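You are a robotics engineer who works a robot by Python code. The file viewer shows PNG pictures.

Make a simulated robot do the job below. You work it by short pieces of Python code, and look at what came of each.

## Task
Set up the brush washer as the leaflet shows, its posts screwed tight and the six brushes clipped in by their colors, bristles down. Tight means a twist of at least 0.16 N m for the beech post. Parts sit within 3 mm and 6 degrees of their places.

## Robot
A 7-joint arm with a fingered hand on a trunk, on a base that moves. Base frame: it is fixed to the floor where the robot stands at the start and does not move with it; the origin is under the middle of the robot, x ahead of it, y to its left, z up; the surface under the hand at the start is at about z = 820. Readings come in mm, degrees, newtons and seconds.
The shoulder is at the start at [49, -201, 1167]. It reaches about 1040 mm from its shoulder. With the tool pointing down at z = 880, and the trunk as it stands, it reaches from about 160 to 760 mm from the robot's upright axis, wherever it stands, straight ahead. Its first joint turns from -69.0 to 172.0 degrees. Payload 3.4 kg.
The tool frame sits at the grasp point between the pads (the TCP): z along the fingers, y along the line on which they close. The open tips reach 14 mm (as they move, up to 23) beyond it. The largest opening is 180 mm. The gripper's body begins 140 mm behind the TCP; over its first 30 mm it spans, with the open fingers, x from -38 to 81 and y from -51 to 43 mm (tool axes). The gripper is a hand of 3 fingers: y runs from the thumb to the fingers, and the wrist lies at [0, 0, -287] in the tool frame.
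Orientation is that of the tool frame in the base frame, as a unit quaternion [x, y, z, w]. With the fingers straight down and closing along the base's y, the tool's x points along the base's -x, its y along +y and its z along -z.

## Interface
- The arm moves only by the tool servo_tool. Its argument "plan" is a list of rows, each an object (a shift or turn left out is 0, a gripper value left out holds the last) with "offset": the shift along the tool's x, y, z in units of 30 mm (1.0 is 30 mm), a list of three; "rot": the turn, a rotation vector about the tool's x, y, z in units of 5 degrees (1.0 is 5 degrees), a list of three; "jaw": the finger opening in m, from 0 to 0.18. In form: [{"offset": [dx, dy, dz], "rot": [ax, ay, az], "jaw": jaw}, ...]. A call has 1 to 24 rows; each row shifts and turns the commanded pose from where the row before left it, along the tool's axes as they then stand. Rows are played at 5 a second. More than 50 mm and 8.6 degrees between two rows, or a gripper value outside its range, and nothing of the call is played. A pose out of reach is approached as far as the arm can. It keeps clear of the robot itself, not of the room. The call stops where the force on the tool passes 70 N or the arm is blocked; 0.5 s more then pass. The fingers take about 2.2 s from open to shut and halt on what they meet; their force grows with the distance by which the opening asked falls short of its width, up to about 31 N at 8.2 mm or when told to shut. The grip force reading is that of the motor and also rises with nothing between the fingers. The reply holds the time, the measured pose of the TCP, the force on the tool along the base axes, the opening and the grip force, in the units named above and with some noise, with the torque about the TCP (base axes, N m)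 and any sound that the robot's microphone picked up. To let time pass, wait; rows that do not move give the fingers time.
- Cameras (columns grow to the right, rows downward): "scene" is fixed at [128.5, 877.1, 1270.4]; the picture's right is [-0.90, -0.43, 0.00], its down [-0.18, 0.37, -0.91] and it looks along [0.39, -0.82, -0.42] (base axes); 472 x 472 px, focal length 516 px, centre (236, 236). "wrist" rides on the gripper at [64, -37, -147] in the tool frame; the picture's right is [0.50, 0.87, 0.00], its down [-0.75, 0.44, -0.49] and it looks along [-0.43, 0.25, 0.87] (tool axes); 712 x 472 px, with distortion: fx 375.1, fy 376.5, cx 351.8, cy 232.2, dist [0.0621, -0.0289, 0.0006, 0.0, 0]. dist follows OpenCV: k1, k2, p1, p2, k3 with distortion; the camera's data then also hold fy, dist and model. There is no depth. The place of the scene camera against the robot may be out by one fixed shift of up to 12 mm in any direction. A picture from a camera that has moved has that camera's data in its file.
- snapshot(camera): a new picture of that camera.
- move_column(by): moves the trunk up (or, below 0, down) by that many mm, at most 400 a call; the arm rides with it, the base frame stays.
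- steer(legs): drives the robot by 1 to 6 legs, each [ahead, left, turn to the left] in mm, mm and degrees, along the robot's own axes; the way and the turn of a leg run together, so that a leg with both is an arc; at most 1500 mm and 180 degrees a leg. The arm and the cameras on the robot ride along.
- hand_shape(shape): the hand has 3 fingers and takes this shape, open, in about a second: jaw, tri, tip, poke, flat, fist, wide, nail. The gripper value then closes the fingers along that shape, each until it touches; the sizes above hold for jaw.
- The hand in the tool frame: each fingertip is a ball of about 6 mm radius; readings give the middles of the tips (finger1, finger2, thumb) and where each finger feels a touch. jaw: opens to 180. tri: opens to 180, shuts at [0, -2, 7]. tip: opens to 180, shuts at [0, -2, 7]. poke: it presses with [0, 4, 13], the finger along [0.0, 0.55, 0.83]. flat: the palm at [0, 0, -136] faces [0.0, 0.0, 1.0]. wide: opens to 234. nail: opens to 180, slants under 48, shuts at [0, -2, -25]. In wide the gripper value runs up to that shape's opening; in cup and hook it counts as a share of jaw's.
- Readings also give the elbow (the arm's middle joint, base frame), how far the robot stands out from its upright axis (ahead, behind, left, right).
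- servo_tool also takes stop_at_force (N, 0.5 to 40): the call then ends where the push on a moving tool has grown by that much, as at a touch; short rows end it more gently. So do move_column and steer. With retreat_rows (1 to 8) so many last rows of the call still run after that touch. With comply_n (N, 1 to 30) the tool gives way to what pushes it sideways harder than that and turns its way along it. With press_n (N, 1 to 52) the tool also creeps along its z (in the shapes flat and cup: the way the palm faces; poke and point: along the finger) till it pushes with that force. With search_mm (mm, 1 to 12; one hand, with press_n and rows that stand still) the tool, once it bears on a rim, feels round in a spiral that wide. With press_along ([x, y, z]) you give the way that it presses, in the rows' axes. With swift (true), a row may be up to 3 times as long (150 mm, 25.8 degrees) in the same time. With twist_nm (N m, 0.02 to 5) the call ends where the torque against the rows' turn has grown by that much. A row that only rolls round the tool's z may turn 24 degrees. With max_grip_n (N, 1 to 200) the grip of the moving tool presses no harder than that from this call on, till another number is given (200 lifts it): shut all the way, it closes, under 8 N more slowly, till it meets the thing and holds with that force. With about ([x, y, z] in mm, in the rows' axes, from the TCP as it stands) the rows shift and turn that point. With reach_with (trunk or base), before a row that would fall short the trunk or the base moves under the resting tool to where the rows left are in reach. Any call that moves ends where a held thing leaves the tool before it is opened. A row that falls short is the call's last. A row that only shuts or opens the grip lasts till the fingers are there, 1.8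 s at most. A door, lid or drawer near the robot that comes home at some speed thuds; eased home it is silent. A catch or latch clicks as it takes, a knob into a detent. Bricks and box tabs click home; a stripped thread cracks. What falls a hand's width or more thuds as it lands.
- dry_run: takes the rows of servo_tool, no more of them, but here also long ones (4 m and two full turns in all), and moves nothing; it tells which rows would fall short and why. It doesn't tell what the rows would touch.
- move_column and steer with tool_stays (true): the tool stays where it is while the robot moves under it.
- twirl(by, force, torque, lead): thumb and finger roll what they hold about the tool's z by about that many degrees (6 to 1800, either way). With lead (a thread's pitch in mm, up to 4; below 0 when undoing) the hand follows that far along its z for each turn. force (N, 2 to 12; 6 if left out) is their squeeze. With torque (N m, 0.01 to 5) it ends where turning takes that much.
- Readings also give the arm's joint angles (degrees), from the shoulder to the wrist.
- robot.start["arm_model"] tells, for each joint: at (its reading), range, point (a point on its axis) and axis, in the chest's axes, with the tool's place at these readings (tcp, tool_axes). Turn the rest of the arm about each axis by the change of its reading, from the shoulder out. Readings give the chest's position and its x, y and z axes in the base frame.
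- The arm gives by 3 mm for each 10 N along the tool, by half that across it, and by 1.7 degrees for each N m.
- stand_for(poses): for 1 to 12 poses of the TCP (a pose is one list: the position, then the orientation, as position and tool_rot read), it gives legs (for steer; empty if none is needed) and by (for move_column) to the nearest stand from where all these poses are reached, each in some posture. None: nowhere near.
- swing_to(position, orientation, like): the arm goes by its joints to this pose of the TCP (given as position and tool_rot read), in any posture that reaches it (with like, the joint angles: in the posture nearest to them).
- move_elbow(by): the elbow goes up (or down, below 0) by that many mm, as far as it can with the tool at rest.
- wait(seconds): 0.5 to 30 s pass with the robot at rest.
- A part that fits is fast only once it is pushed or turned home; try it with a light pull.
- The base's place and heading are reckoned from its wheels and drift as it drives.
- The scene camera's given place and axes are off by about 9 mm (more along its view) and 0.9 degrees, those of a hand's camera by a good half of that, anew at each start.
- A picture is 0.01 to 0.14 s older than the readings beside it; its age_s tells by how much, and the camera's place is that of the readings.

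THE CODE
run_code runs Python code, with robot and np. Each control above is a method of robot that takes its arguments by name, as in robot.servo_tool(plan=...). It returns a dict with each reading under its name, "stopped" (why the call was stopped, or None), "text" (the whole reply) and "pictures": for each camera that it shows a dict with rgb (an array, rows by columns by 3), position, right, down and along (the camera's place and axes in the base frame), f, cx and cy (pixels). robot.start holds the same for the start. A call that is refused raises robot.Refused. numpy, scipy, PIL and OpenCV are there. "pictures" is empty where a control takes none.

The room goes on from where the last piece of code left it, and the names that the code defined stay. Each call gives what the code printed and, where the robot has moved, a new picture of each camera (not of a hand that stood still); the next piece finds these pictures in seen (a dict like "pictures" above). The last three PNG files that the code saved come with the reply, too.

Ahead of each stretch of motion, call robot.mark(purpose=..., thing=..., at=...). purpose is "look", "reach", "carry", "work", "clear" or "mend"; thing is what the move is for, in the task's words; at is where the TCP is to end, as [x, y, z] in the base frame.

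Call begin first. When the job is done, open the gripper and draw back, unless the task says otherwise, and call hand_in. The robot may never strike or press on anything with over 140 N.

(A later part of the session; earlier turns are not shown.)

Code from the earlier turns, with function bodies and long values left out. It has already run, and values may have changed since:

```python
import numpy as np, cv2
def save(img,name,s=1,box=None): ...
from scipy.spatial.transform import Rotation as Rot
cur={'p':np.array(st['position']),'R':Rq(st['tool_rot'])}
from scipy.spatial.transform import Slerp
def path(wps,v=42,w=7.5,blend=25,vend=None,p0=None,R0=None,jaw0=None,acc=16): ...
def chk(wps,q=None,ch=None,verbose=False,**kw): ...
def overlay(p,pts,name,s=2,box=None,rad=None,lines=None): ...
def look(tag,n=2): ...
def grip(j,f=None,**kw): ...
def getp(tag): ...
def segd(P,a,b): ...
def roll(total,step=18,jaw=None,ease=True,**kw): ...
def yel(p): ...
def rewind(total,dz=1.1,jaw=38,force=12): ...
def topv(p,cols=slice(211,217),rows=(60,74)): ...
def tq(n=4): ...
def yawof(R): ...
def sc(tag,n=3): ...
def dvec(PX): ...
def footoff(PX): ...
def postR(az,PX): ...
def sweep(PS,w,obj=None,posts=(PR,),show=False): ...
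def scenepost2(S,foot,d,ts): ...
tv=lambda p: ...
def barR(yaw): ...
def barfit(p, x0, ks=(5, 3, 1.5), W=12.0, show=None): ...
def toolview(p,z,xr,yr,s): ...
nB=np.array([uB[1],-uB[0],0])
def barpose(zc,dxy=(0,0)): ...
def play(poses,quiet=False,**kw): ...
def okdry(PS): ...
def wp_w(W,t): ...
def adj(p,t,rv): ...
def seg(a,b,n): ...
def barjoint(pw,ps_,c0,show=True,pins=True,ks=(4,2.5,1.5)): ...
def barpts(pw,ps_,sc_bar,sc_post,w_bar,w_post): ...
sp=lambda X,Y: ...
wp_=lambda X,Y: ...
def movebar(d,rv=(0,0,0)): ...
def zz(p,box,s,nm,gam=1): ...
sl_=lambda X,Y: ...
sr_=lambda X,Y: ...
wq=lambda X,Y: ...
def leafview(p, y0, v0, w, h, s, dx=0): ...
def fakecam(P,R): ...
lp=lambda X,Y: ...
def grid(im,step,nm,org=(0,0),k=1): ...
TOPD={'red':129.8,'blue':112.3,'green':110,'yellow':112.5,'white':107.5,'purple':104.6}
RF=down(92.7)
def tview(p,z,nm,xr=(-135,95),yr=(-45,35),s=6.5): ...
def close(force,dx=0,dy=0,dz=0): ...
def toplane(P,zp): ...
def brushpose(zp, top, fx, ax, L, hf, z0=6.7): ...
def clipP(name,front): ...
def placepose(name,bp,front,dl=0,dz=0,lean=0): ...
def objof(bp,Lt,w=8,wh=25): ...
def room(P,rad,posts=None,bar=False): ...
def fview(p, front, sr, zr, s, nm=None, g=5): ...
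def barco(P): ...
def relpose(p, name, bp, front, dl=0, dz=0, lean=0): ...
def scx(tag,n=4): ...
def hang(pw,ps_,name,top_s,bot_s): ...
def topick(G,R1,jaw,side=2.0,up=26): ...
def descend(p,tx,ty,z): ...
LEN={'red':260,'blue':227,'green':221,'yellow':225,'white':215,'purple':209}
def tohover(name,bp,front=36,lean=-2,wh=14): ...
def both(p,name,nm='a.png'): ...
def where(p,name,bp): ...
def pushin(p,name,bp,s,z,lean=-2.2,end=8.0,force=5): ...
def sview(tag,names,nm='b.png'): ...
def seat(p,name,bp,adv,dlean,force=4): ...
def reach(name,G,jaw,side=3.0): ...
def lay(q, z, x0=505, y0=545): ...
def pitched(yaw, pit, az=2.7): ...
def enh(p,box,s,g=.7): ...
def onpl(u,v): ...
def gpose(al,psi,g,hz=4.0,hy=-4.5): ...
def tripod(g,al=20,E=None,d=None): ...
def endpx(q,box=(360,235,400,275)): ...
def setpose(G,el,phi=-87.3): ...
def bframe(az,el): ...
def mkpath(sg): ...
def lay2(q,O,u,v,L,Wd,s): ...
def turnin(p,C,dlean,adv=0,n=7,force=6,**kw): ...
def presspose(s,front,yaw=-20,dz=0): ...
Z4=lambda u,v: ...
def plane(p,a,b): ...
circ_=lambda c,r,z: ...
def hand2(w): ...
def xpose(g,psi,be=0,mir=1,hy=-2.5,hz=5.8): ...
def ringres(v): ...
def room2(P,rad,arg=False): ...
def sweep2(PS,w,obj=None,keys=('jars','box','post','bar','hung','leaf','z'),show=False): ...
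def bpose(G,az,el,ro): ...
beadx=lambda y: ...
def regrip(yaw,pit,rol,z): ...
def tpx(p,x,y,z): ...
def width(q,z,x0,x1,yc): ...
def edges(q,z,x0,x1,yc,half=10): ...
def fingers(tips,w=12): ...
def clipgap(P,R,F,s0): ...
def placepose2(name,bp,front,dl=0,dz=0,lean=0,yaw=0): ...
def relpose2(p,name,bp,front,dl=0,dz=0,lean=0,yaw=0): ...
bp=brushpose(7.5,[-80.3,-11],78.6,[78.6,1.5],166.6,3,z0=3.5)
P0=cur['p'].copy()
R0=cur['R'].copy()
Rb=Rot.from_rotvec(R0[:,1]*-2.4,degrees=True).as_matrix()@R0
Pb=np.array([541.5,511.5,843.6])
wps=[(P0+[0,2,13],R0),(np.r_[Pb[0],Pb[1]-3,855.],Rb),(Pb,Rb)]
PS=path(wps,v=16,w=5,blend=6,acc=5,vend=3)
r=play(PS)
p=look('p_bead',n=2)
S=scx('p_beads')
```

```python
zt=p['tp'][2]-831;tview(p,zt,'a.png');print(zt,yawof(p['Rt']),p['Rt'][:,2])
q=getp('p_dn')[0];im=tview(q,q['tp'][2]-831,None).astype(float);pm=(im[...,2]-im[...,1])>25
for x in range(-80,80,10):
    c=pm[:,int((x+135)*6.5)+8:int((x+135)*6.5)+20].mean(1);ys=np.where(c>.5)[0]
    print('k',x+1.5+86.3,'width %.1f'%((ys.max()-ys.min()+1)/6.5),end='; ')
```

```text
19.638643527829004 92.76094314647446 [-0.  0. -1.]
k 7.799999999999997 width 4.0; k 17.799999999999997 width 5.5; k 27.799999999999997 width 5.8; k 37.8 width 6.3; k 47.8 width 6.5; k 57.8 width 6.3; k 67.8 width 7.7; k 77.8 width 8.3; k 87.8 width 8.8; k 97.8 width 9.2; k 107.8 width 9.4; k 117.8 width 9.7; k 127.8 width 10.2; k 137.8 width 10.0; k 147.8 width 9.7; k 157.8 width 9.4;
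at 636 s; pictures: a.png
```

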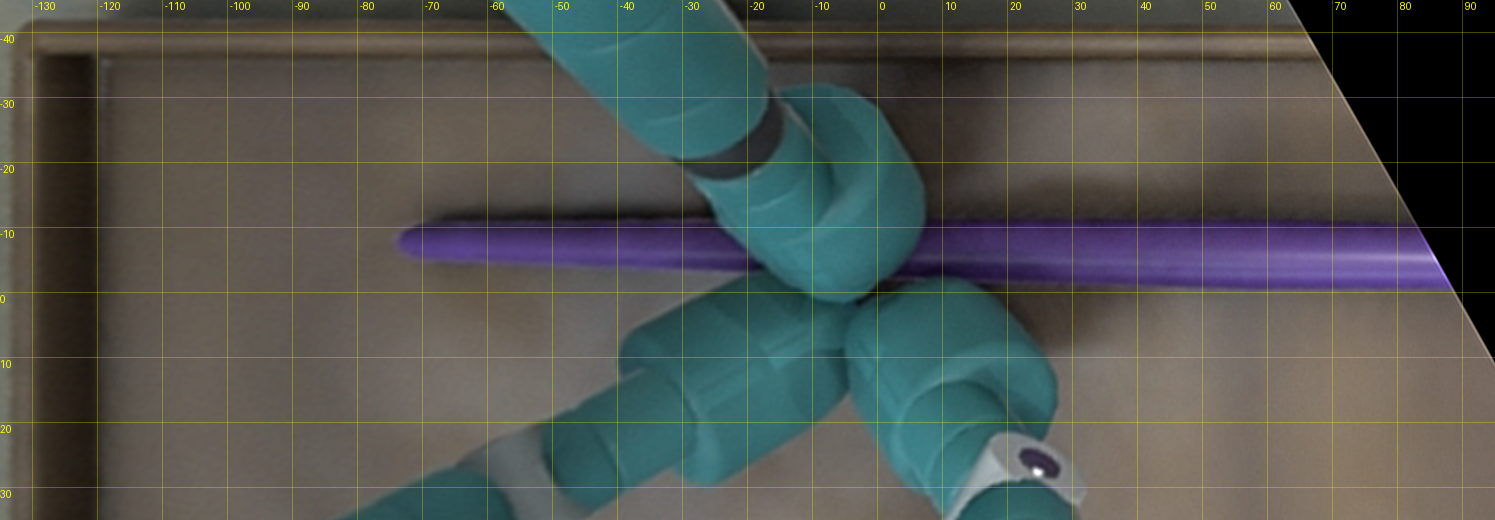

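```python
P0=cur['p'].copy();R0=cur['R'].copy();d=p['Rt']@np.array([57,-1.8,0]);T=np.r_[P0[:2]+d[:2],839.3];R1=R0@Rot.from_rotvec([0,0,.8],degrees=True).as_matrix()
PS=path([(P0+[0,-6,6],R0),(np.r_[T[:2],855],R1),(T+[0,0,9],R1)],v=18,w=5,blend=6,acc=7,vend=5)
PS=[(x[0],x[1],24 if i==0 else None) for i,x in enumerate(PS)];print(len(PS));sweep(PS+[(T,R1)],24);assert okdry(PS)
robot.mark(purpose='mend',thing='purple brush',at=list(map(float,T)))
r=play(PS,quiet=True);print(r['opening'],r['position'])
assert r['opening']>21
r=play([(T+[0,0,dz],R1) for dz in(5,2.3,.8,0)],stop_at_force=4)
p=look('p_dn2',n=2);tview(p,p['tp'][2]-831,'a.png',xr=(-145,85));print(p['tp'])
```

```text
6
{'leaf': 19, 'wall': 225, 'jars': 343, 'post': 334, 'z': 826, 'bar': 325, 'hung': 364}
23.9 [550.0, 399.8, 848.4]
t 639.1 stop None p [550.0, 398.6, 839.5] F [1.4, -0.3, 1.5] T [-0.07, 0.0, 0.02] open 24.0 gf 0.1 q [103.0, -4.4, -110.5, 84.9, 101.4, -70.0, -94.2]
   touch : [[16.2, 9.0, 14.9], None, None]
   joints allow a turn about the tool's z of : [280.0, -70.0]
  err [1.36 0.75 0.2 ] [ 0.   -0.    0.31] rows 4
[549.6  397.61 839.61]
at 639 s; pictures: scene, wrist, a.png
```

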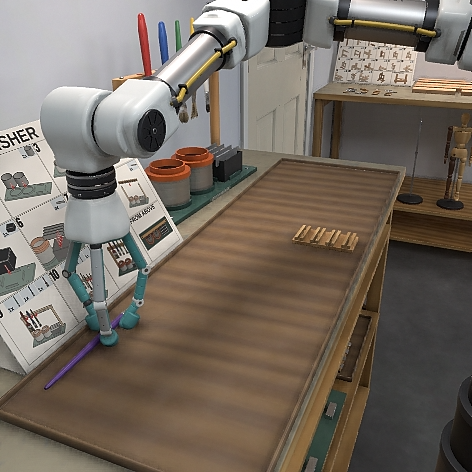

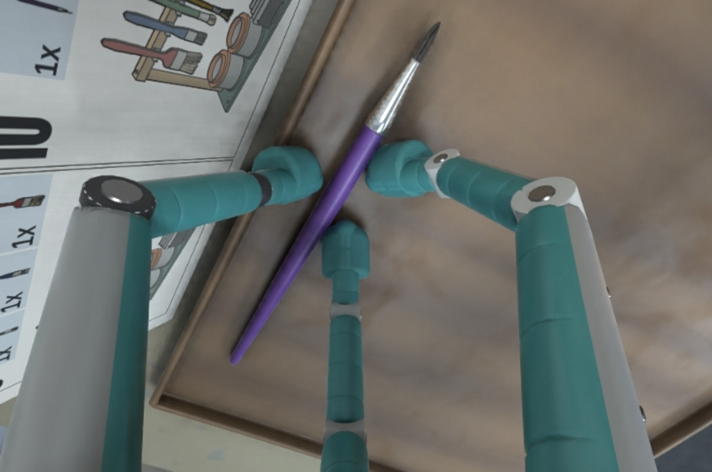

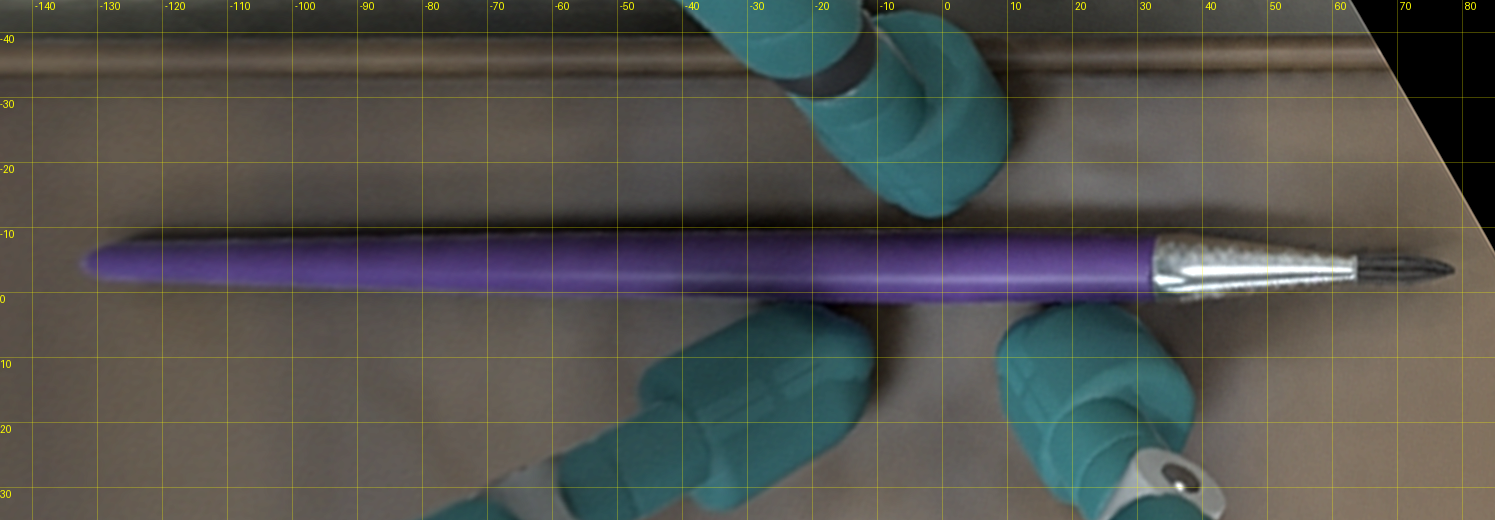

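```python
P0=cur['p'].copy();R0=cur['R'].copy()
r=play([(P0,R0),(P0,R0),(P0,R0,0),(P0,R0),(P0,R0),(P0,R0)],max_grip_n=8,press_n=6);print(r['fingertips'])
p=look('p_gr2',n=2);tview(p,7.5,'a.png',xr=(-145,85));print(p['tp'],cur['p'])
```

```text
t 641.0 stop None p [550.6, 398.6, 839.2] F [0.9, -0.8, 4.3] T [-0.03, -0.06, -0.01] open 12.8 gf 7.3 q [102.9, -4.4, -110.6, 85.0, 101.0, -69.8, -93.5]
   mean force : [1.12, -0.38, 4.62]
   touch : [[6.0, 2.8, 5.9], [-3.6, 1.4, 5.7], [-0.3, -10.5, 8.8]]
   joints allow a turn about the tool's z of : [280.0, -70.0]
  err [0. 0. 0.] [0. 0. 0.] rows 6
[[6.5, 4.8, 4.3], [-5.0, 5.6, 6.2], [-0.3, -12.3, 7.1]]
[550.18 398.7  839.47] [550.6 398.6 839.2]
at 641 s; pictures: scene, wrist, a.png
```

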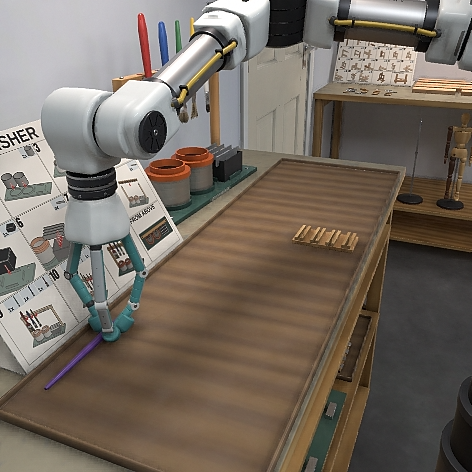

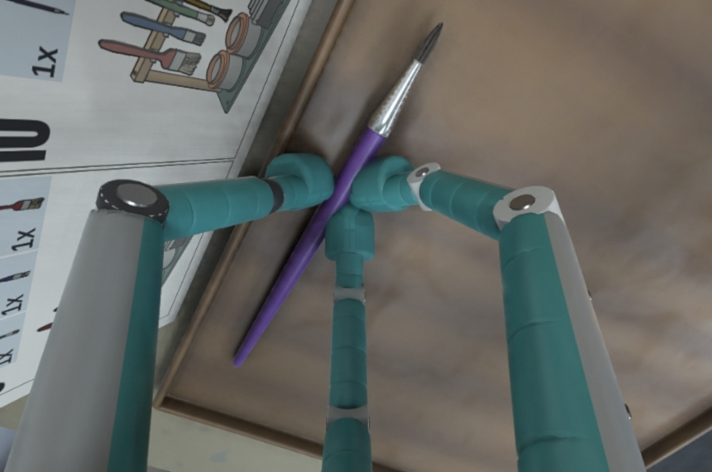

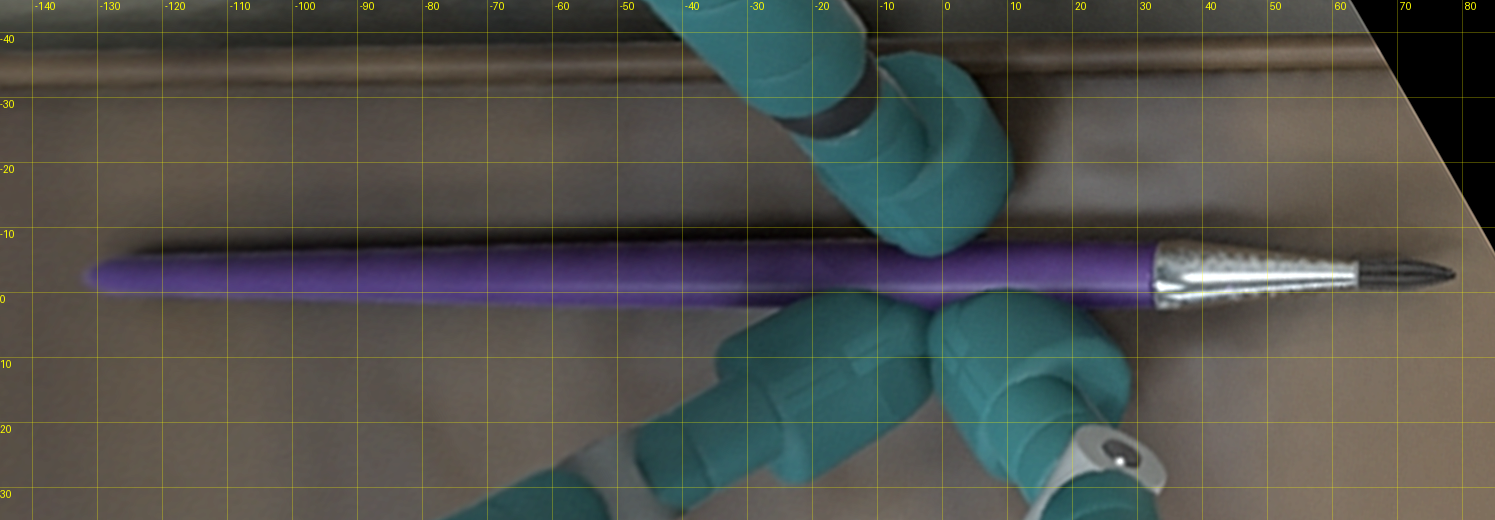

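```python
P0=cur['p'].copy();R0=cur['R'].copy();Rb=Rot.from_rotvec(R0[:,1]*-2.4,degrees=True).as_matrix()@R0
Pb=np.array([545.0,466,841.8])
wps=[(P0+[0,2,13],R0),(np.r_[Pb[0],Pb[1]-3,853.],Rb),(Pb,Rb)]
PS=path(wps,v=17,w=5,blend=6,acc=5.5,vend=3);print(len(PS));sweep(PS,12);assert okdry(PS)
robot.mark(purpose='mend',thing='purple brush',at=list(map(float,Pb)))
r=play(PS);print(r['fingertips'])
p=look('p_bead2',n=2);tview(p,7.5,'a.png',xr=(-145,85));print(p['tp'],cur['p']);S=scx('p_beads2');overlay(S,[],'b.png',s=7,box=(0,310,150,440))
```

```text
8
{'leaf': 24, 'wall': 227, 'jars': 345, 'post': 334, 'z': 828, 'bar': 328, 'hung': 365}
t 643.0 stop None p [543.6, 466.7, 840.0] F [0.3, -0.4, -0.3] T [0.03, -0.02, -0.02] open 13.6 gf 8.4 q [101.0, -12.3, -108.2, 75.3, 101.9, -70.4, -94.7]
   touch : [[7.2, 0.8, 5.9], [-4.5, 1.0, 5.2], [-0.8, -9.8, 5.7]]
   joints allow a turn about the tool's z of : [280.0, -70.0]
  err [-1.4  0.7 -1.8] [-0.05  0.04  0.08] rows 8
[[6.4, 3.6, 4.8], [-6.5, 4.0, 5.4], [-0.6, -13.1, 6.7]]
[543.44 466.37 839.93] [545.  466.  841.8]
at 643 s; pictures: scene, wrist, a.png, b.png
```

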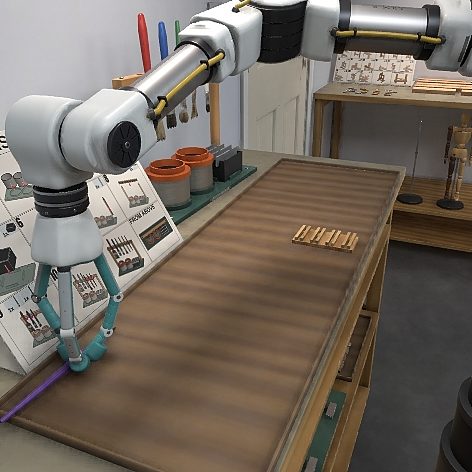

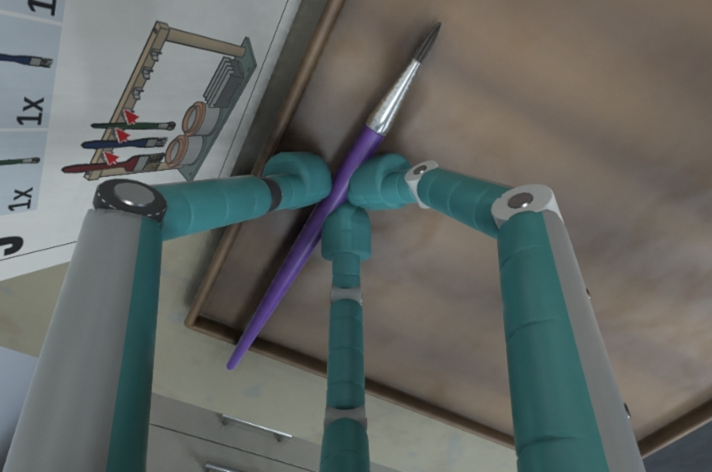

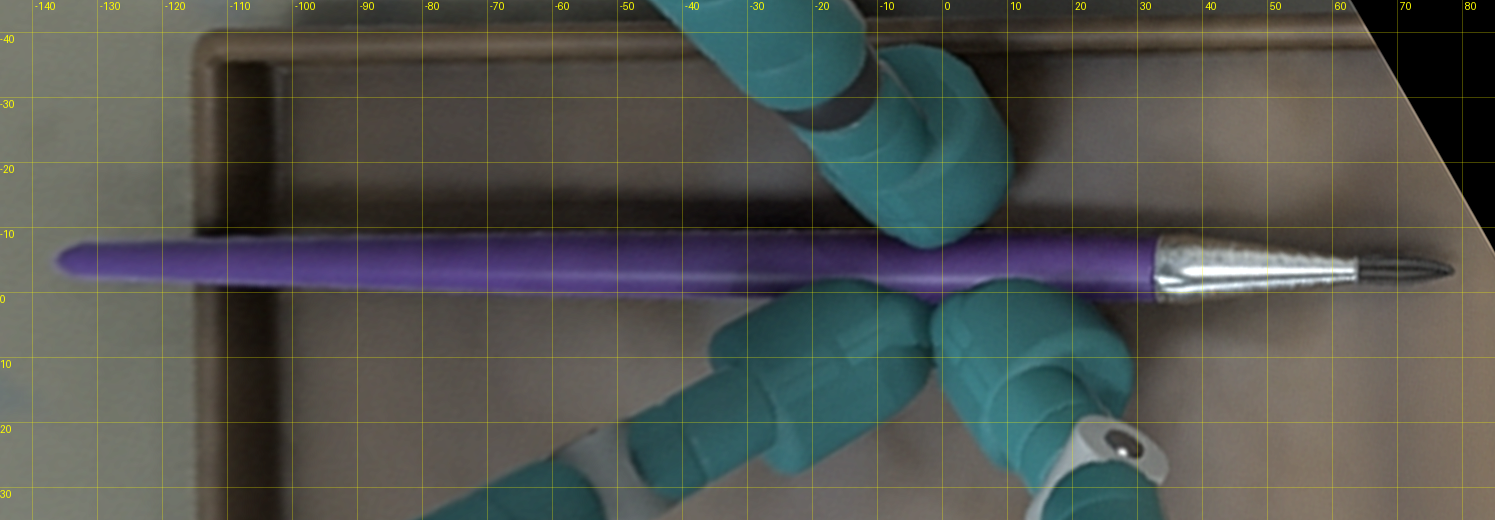

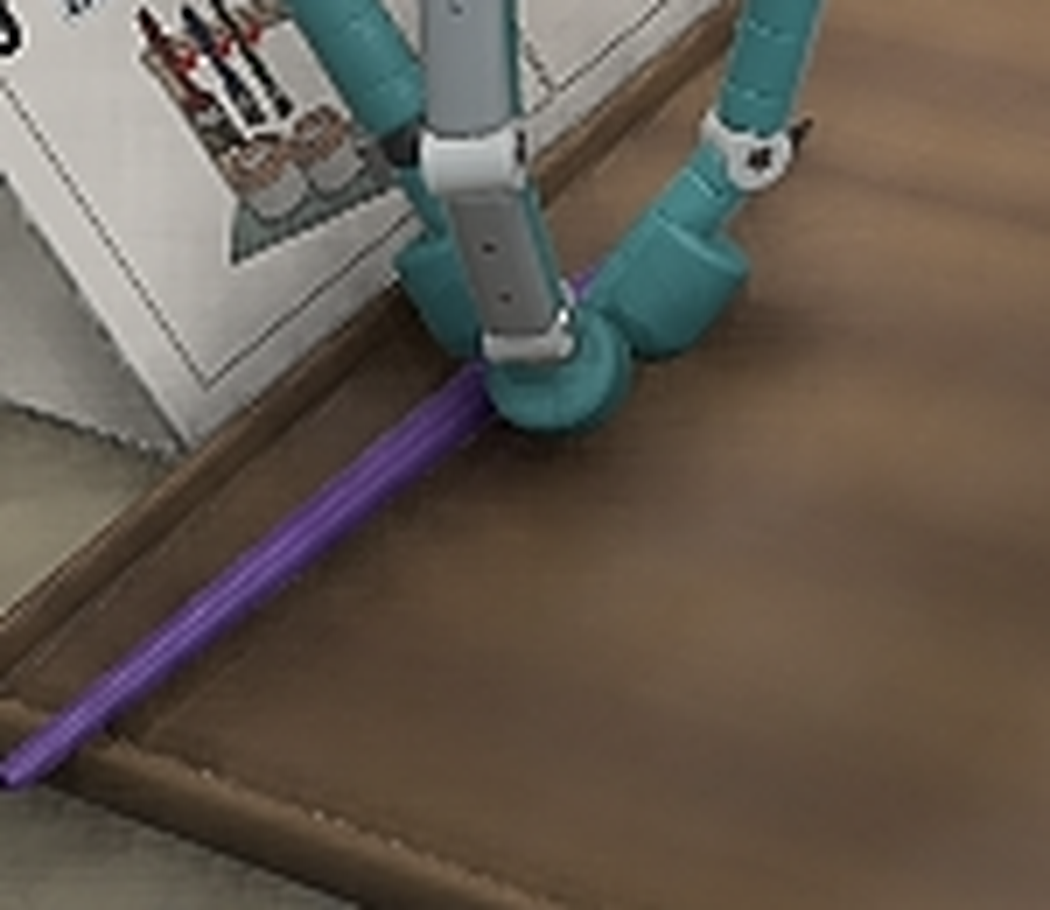

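```python
P0=cur['p'].copy();R0=cur['R'].copy();R1=Rot.from_rotvec(R0[:,1]*-1.0,degrees=True).as_matrix()@R0
r=grip(23)
d=p['Rt']@np.array([-47.5,0,0]);T=np.r_[P0[:2]+d[:2],843.5]
PS=path([(P0+[0,8,2.5],R0),(T,R1)],v=15,w=5,blend=5,acc=6,vend=4);print(len(PS));sweep(PS,23);assert okdry(PS)
robot.mark(purpose='reach',thing='purple brush',at=list(map(float,T)))
r=play(PS,stop_at_force=4);print(r['fingertips'])
p=look('p_dn3',n=3);tview(p,7.5,'a.png');print(p['tp'],cur['p'],p['Rt'][:,2]);S=scx('p_dn3s');overlay(S,[],'b.png',s=7,box=(0,310,150,440))
```

```text
t 644.6 stop None p [543.6, 466.6, 839.9] F [-0.8, 0.3, 0.7] T [0.01, -0.01, -0.03] open 23.5 gf 0.2 q [101.0, -12.3, -108.2, 75.3, 101.8, -70.3, -94.6]
   mean force : [-0.05, -0.09, 0.27]
   touch : [[16.0, 4.8, 14.2], None, None]
   joints allow a turn about the tool's z of : [280.0, -70.0]
  err [-1.4  0.6 -1.9] [-0.05  0.04  0.08] rows 1
  tips [[13.9, 7.9, 6.5], [-14.2, 9.1, 6.9], [0.1, -17.5, 7.1]]
6
{'leaf': 21, 'wall': 226, 'jars': 406, 'post': 393, 'z': 829, 'bar': 387, 'hung': 427}
t 647.0 stop None p [542.0, 514.0, 841.2] F [0.3, -0.6, 0.1] T [0.02, 0.0, 0.01] open 23.6 gf 0.0 q [99.1, -19.6, -107.1, 64.6, 102.8, -72.1, -97.6]
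   joints allow a turn about the tool's z of : [270.0, -70.0]
  err [-1.42  0.57 -2.3 ] [-0.48  0.1   0.08] rows 6
[[15.7, 8.6, 6.8], [-14.3, 9.3, 6.7], [0.1, -17.5, 7.1]]
[541.95 513.94 840.94] [543.42 513.43 843.5 ] [ 0.    0.06 -1.  ]
at 647 s; pictures: scene, wrist, a.png, b.png
```

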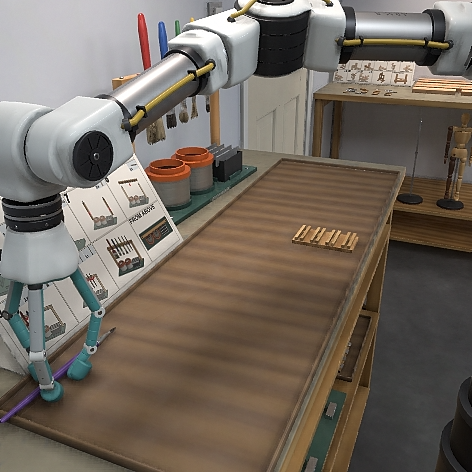

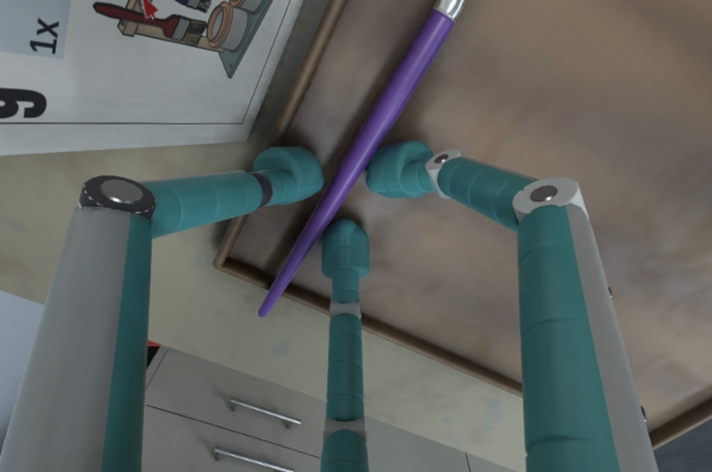

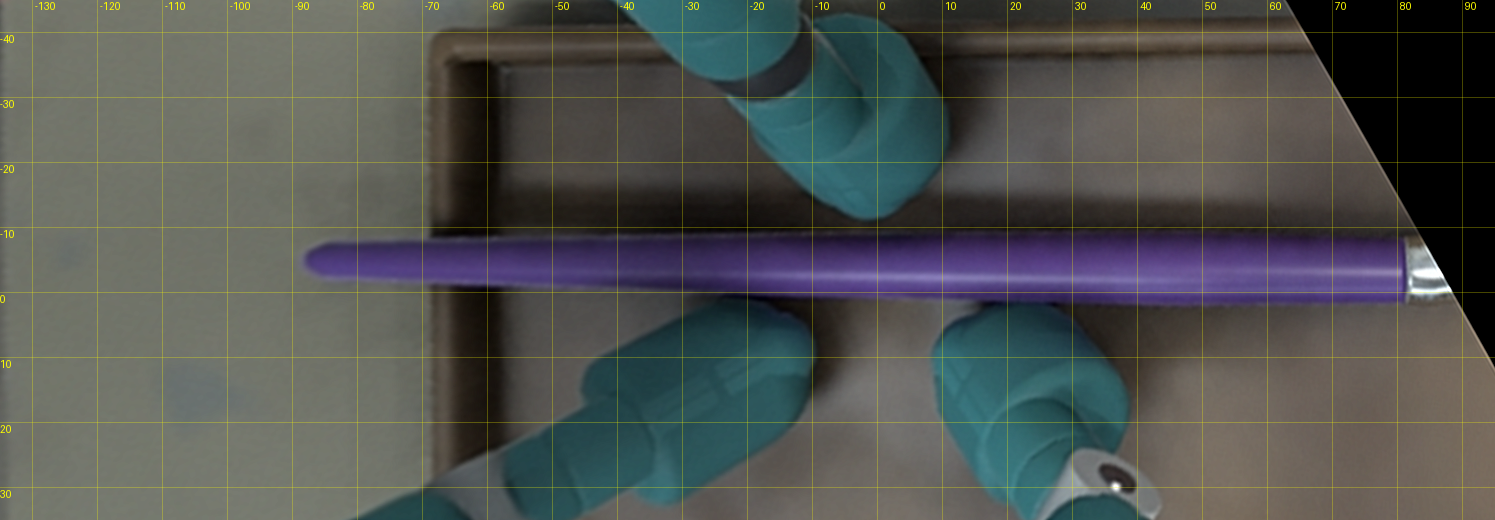

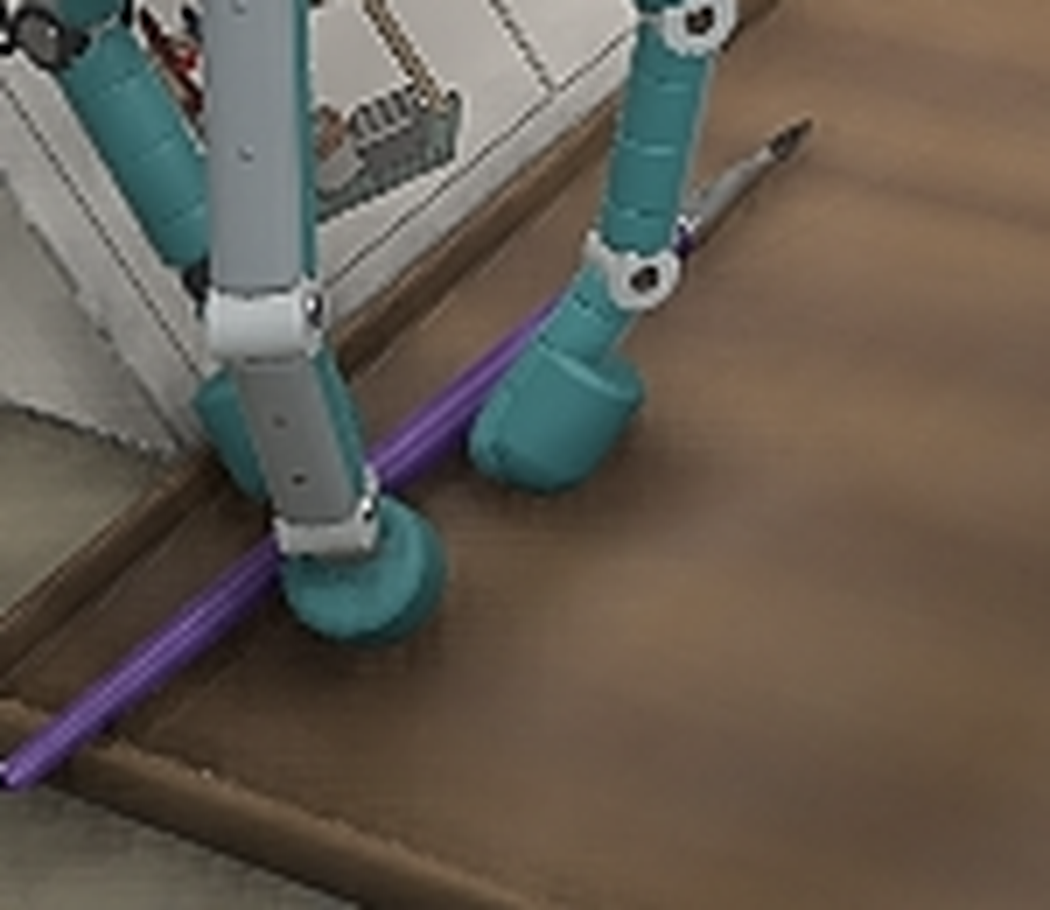

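```python
r=close(19,dz=-0.7)
p=look('p_gr3',n=2);a=tview(p,7.5,None)
P0=cur['p'].copy();R0=cur['R'].copy();print(r['touch'])
assert r['opening']>8
ps=[(P0+[0,-dy,dz],R0) for dy,dz in((0,5),(1,13),(3,21),(4,25))]
robot.mark(purpose='carry',thing='purple brush',at=list(map(float,placepose('purple',bp,36)[0])))
r=play(ps);print(r['fingertips'])
p=look('p_up',n=3);save(np.vstack([a,tview(p,7.5,None)]),'a.png')
```

```text
t 649.5 stop None p [542.5, 513.6, 840.9] F [0.5, 0.6, -0.4] T [0.04, 0.03, -0.01] open 10.1 gf 19.0 q [99.1, -19.5, -107.1, 64.7, 102.7, -72.0, -97.6]
   mean force : [-0.07, -0.35, 0.76]
   touch : [[0.3, 3.1, 5.8], None, [0.1, -8.1, 5.7]]
   joints allow a turn about the tool's z of : [270.0, -70.0]
  err [-0.92  0.17 -1.9 ] [-0.48  0.1   0.08] rows 4
  tips [[2.0, 5.1, 6.2], [-5.0, 3.4, 6.0], [-0.5, -11.3, 5.4]]
[[0.3, 3.1, 5.8], None, [0.1, -8.1, 5.7]]
t 650.6 stop None p [541.2, 509.2, 864.5] F [-0.3, 0.2, -0.4] T [0.01, 0.03, 0.03] open 10.2 gf 18.7 q [101.0, -18.1, -105.2, 66.7, 103.2, -73.7, -96.9]
   touch : [[1.5, 1.9, 5.9], None, [-0.2, -7.8, 6.0]]
   joints allow a turn about the tool's z of : [270.0, -70.0]
  err [-2.22 -0.23 -3.3 ] [-0.32 -0.06 -0.09] rows 4
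[[2.4, 4.1, 6.3], [-5.0, 3.4, 6.0], [-0.5, -11.3, 5.4]]
at 651 s; pictures: scene, wrist, a.png
```

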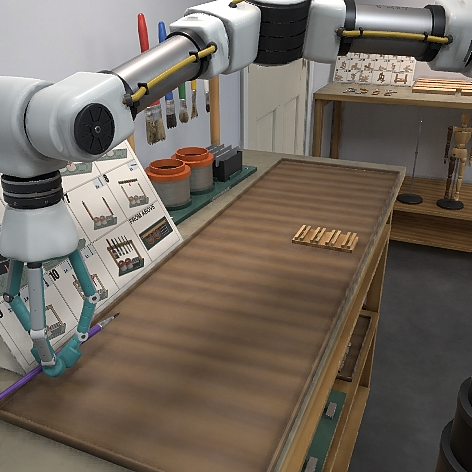

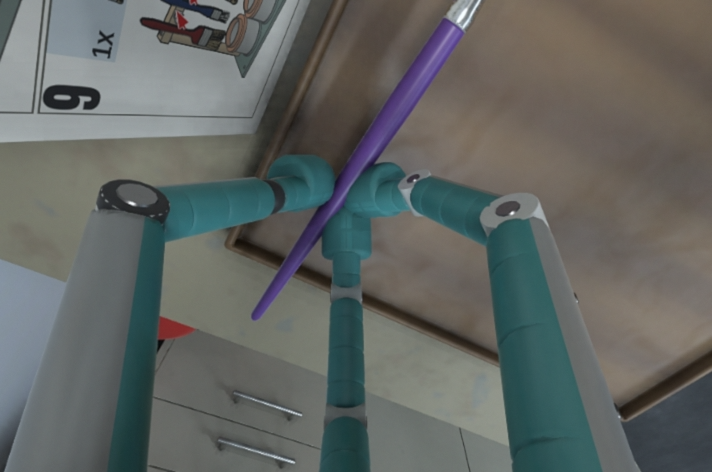

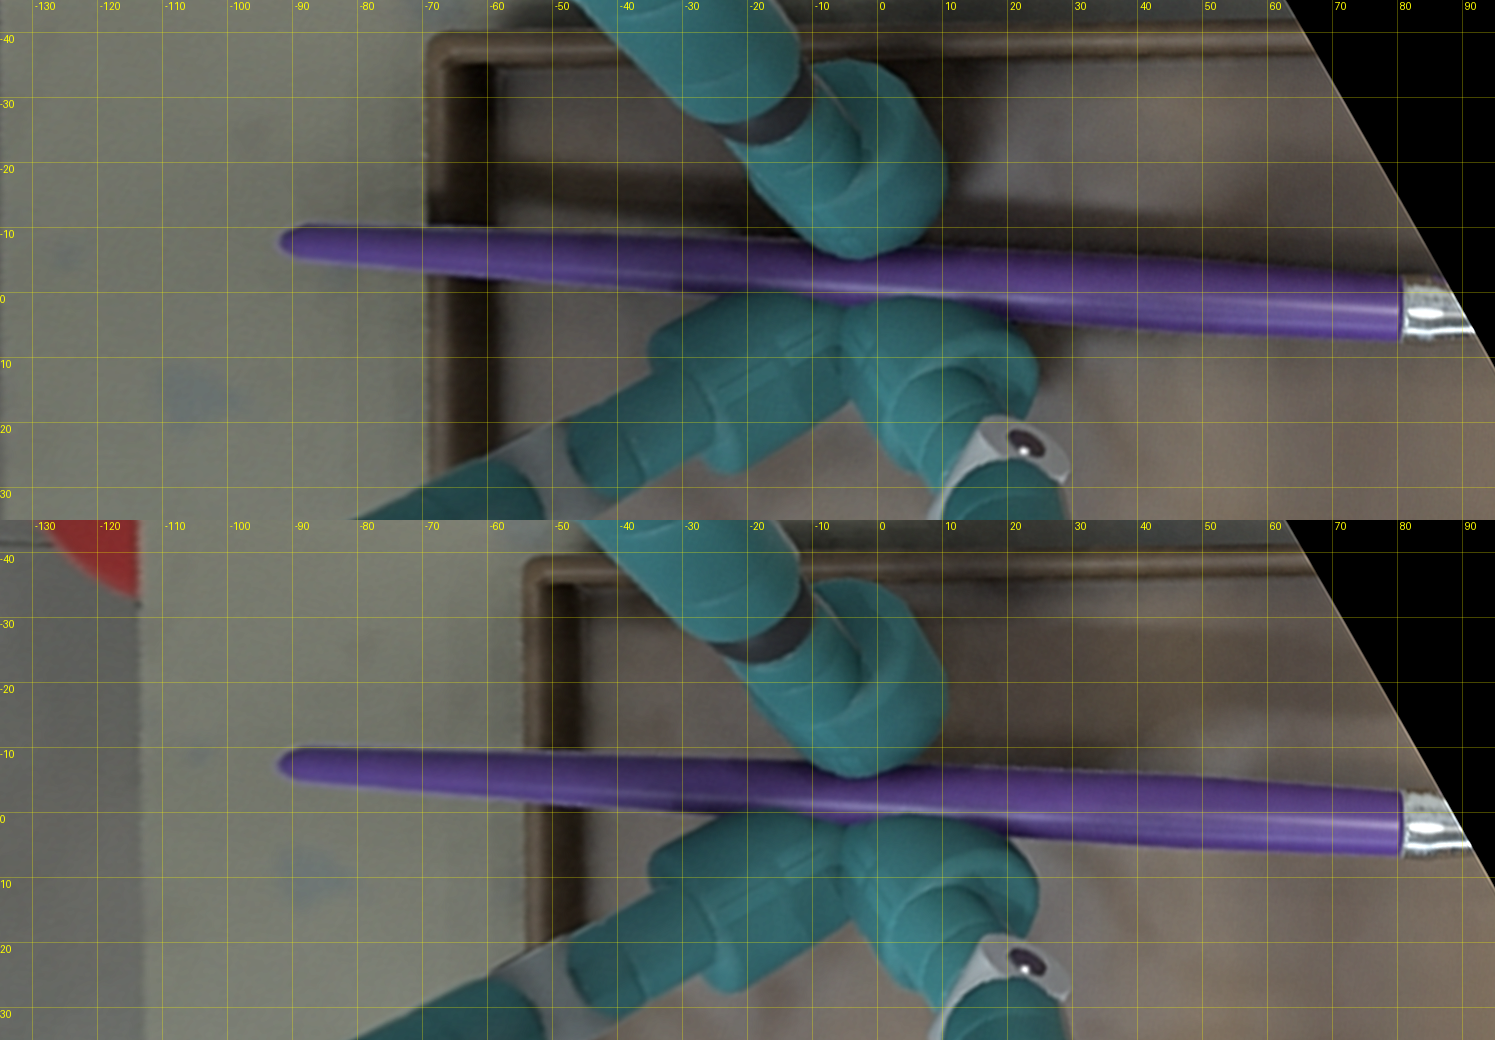

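```python
a=tview(p,7.5,None)
r=play([(cur['p'],cur['R'])]*5,max_grip_n=26);print(r['fingertips'])
p=look('p_up2',n=3);save(np.vstack([a,tview(p,7.5,None)]),'a.png')
```

```text
t 651.6 stop None p [540.9, 509.7, 864.4] F [0.2, 0.2, 0.3] T [-0.02, -0.02, -0.02] open 9.7 gf 25.9 q [101.0, -18.3, -105.1, 66.6, 103.3, -73.7, -97.0]
   mean force : [-0.13, 0.22, -0.22]
   touch : [[1.4, 2.1, 6.0], None, [-0.1, -8.4, 5.4]]
   joints allow a turn about the tool's z of : [270.0, -70.0]
  err [-2.52  0.27 -3.4 ] [-0.48  0.09  0.24] rows 5
[[2.4, 4.1, 6.3], [-4.4, 4.0, 5.2], [-0.5, -11.3, 5.4]]
at 652 s; pictures: scene, wrist, a.png
```

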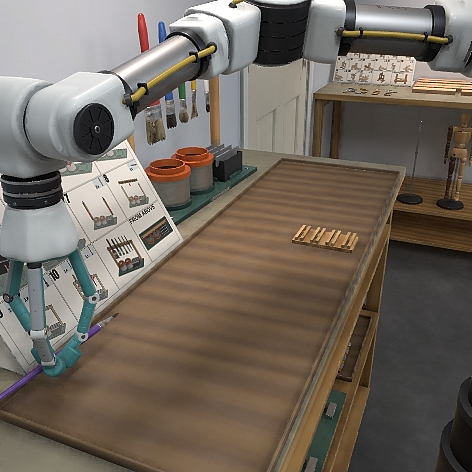

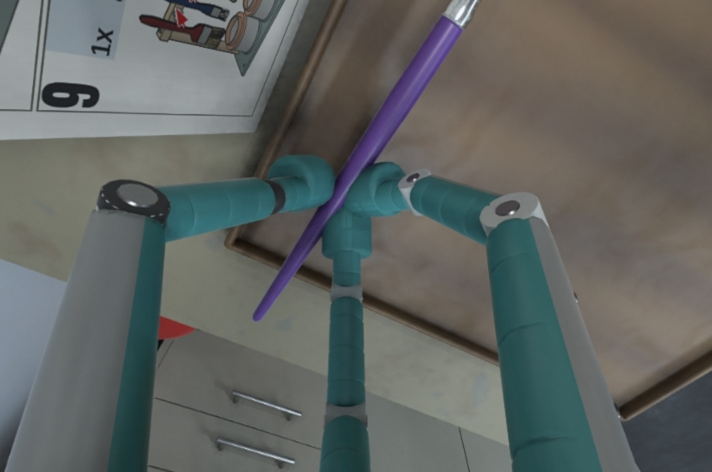

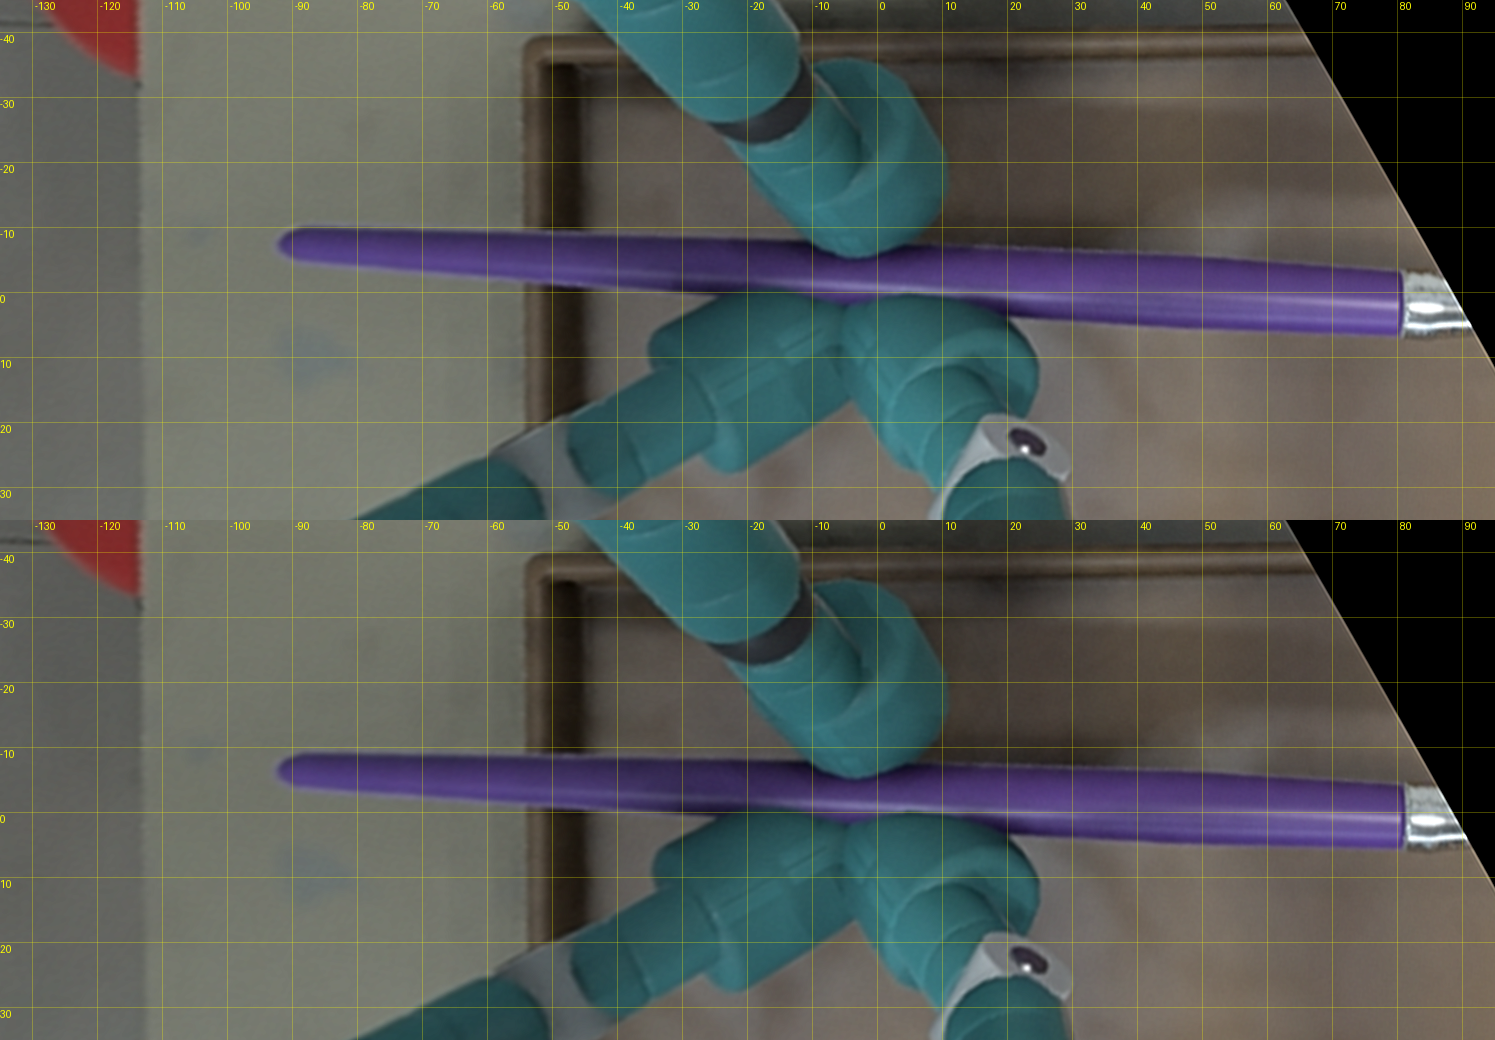

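```python
LEN['purple']=211.5;TOPD['purple']=105.6
bp=brushpose(7.5,[-92.4,-6.4],81,[81,0.7],166.9,3,z0=4)
Ph,Rh=placepose2('purple',bp,33,0,1,-2,-10);R0=cur['R'].copy();sl=Slerp([0,1],Rot.from_matrix([R0,Rh]));W0=cur['p']-287*R0[:,2];W1=Ph-287*Rh[:,2]
def w_(W,t): R=sl(t).as_matrix();return (np.array(W,float)+287*R[:,2],R)
ym=lambda f:W0[1]+(W1[1]-W0[1])*f
wps=[(cur['p']+[-6,-8,26],R0),w_([(W0[0]*2+430)/3,ym(.14),1230],.12),w_([422,ym(.58),1255],.55),w_([W1[0]-24,ym(.95),W1[2]+22],.93),(Ph-nB*15+[0,0,2],Rh),(Ph,Rh)]
PS=path(wps,v=40,w=6.5,blend=26,acc=9,vend=5);print(len(PS),Ph);sweep(PS[2:-1],12,objof(bp,LEN['purple'],wh=9));chk(wps);print(okdry(PS))
sweep(PS[-8:],12,objof(bp,LEN['purple'],wh=9),show=True)
```

```text
pinch y -3.4, 86.3 below the end; yaw 2.8 pitch 2.0
27 [ 725.72 -303.4  1119.57]
{'leaf': 65, 'wall': 144, 'jars': 58, 'post': 40, 'z': 881, 'bar': 4, 'hung': 19}
chk worst 0.0 margin 4.4 end q [ 64.14  88.47 -79.78 108.66 -31.67 -38.88  27.68]
True
[ 687. -127. 1110.] {'leaf': 234, 'wall': 159, 'jars': 58, 'post': 141, 'z': 981, 'bar': 41, 'hung': 32}
[ 693. -166. 1113.] {'leaf': 269, 'wall': 158, 'jars': 59, 'post': 161, 'z': 982, 'bar': 35, 'hung': 28}
[ 699. -205. 1116.] {'leaf': 301, 'wall': 158, 'jars': 65, 'post': 126, 'z': 984, 'bar': 29, 'hung': 26}
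[ 705. -245. 1119.] {'leaf': 329, 'wall': 158, 'jars': 80, 'post': 91, 'z': 986, 'bar': 23, 'hung': 25}
[ 708. -276. 1120.] {'leaf': 352, 'wall': 157, 'jars': 88, 'post': 66, 'z': 987, 'bar': 18, 'hung': 19}
[ 714. -296. 1121.] {'leaf': 366, 'wall': 153, 'jars': 88, 'post': 50, 'z': 987, 'bar': 11, 'hung': 22}
[ 721. -303. 1120.] {'leaf': 371, 'wall': 144, 'jars': 88, 'post': 40, 'z': 987, 'bar': 4, 'hung': 21}
[ 726. -303. 1120.] {'leaf': 370, 'wall': 140, 'jars': 87, 'post': 36, 'z': 986, 'bar': -1, 'hung': 18}
{'leaf': 234, 'wall': 140, 'jars': 58, 'post': 36, 'z': 981, 'bar': -1, 'hung': 18}
at 652 s; pictures: scene, wrist
```

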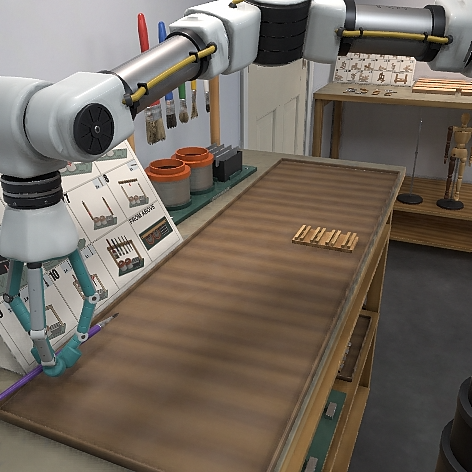

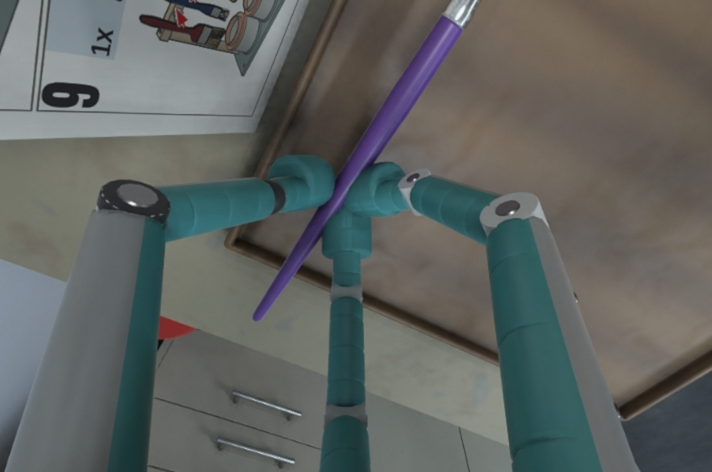

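```python
wps[-1]=(Ph-nB*2,Rh);wps[-2]=(Ph-nB*18+[0,0,2],Rh)
PS=path(wps,v=40,w=6.5,blend=26,acc=9,vend=5)
robot.mark(purpose='carry',thing='purple brush',at=list(map(float,PS[-1][0])))
r=play(PS);print(r['fingertips'])
p=look('p_h',n=3);both(p,'purple');where(p,'purple',bp);S=scx('p_hs')
overlay(S,[p['tp']+p['Rt']@bp['top'],p['tp']+p['Rt']@(bp['top']+bp['d']*211.5)],'b.png',s=8,box=(130,5,260,160))
```

```text
t 658.9 stop None p [726.1, -302.2, 1119.1] F [0.2, -0.4, 0.5] T [0.02, -0.01, -0.02] open 9.6 gf 26.3 q [95.1, 88.0, -111.2, 110.4, -30.0, -40.6, 25.8]
   touch : [[0.8, 1.5, 6.4], None, [-0.1, -9.0, 6.7]]
   joints allow a turn about the tool's z of : [140.0, -200.0]
  err [ 2.38  1.16 -0.47] [-0.19  0.55  0.21] rows 27
[[2.8, 3.6, 6.4], [-3.5, 3.4, 5.0], [-0.5, -11.3, 5.4]]
clip point [-143.07   32.2     0.91] lean fwd 1.4 side -0.6
at 659 s; pictures: scene, wrist, a.png, b.png
```

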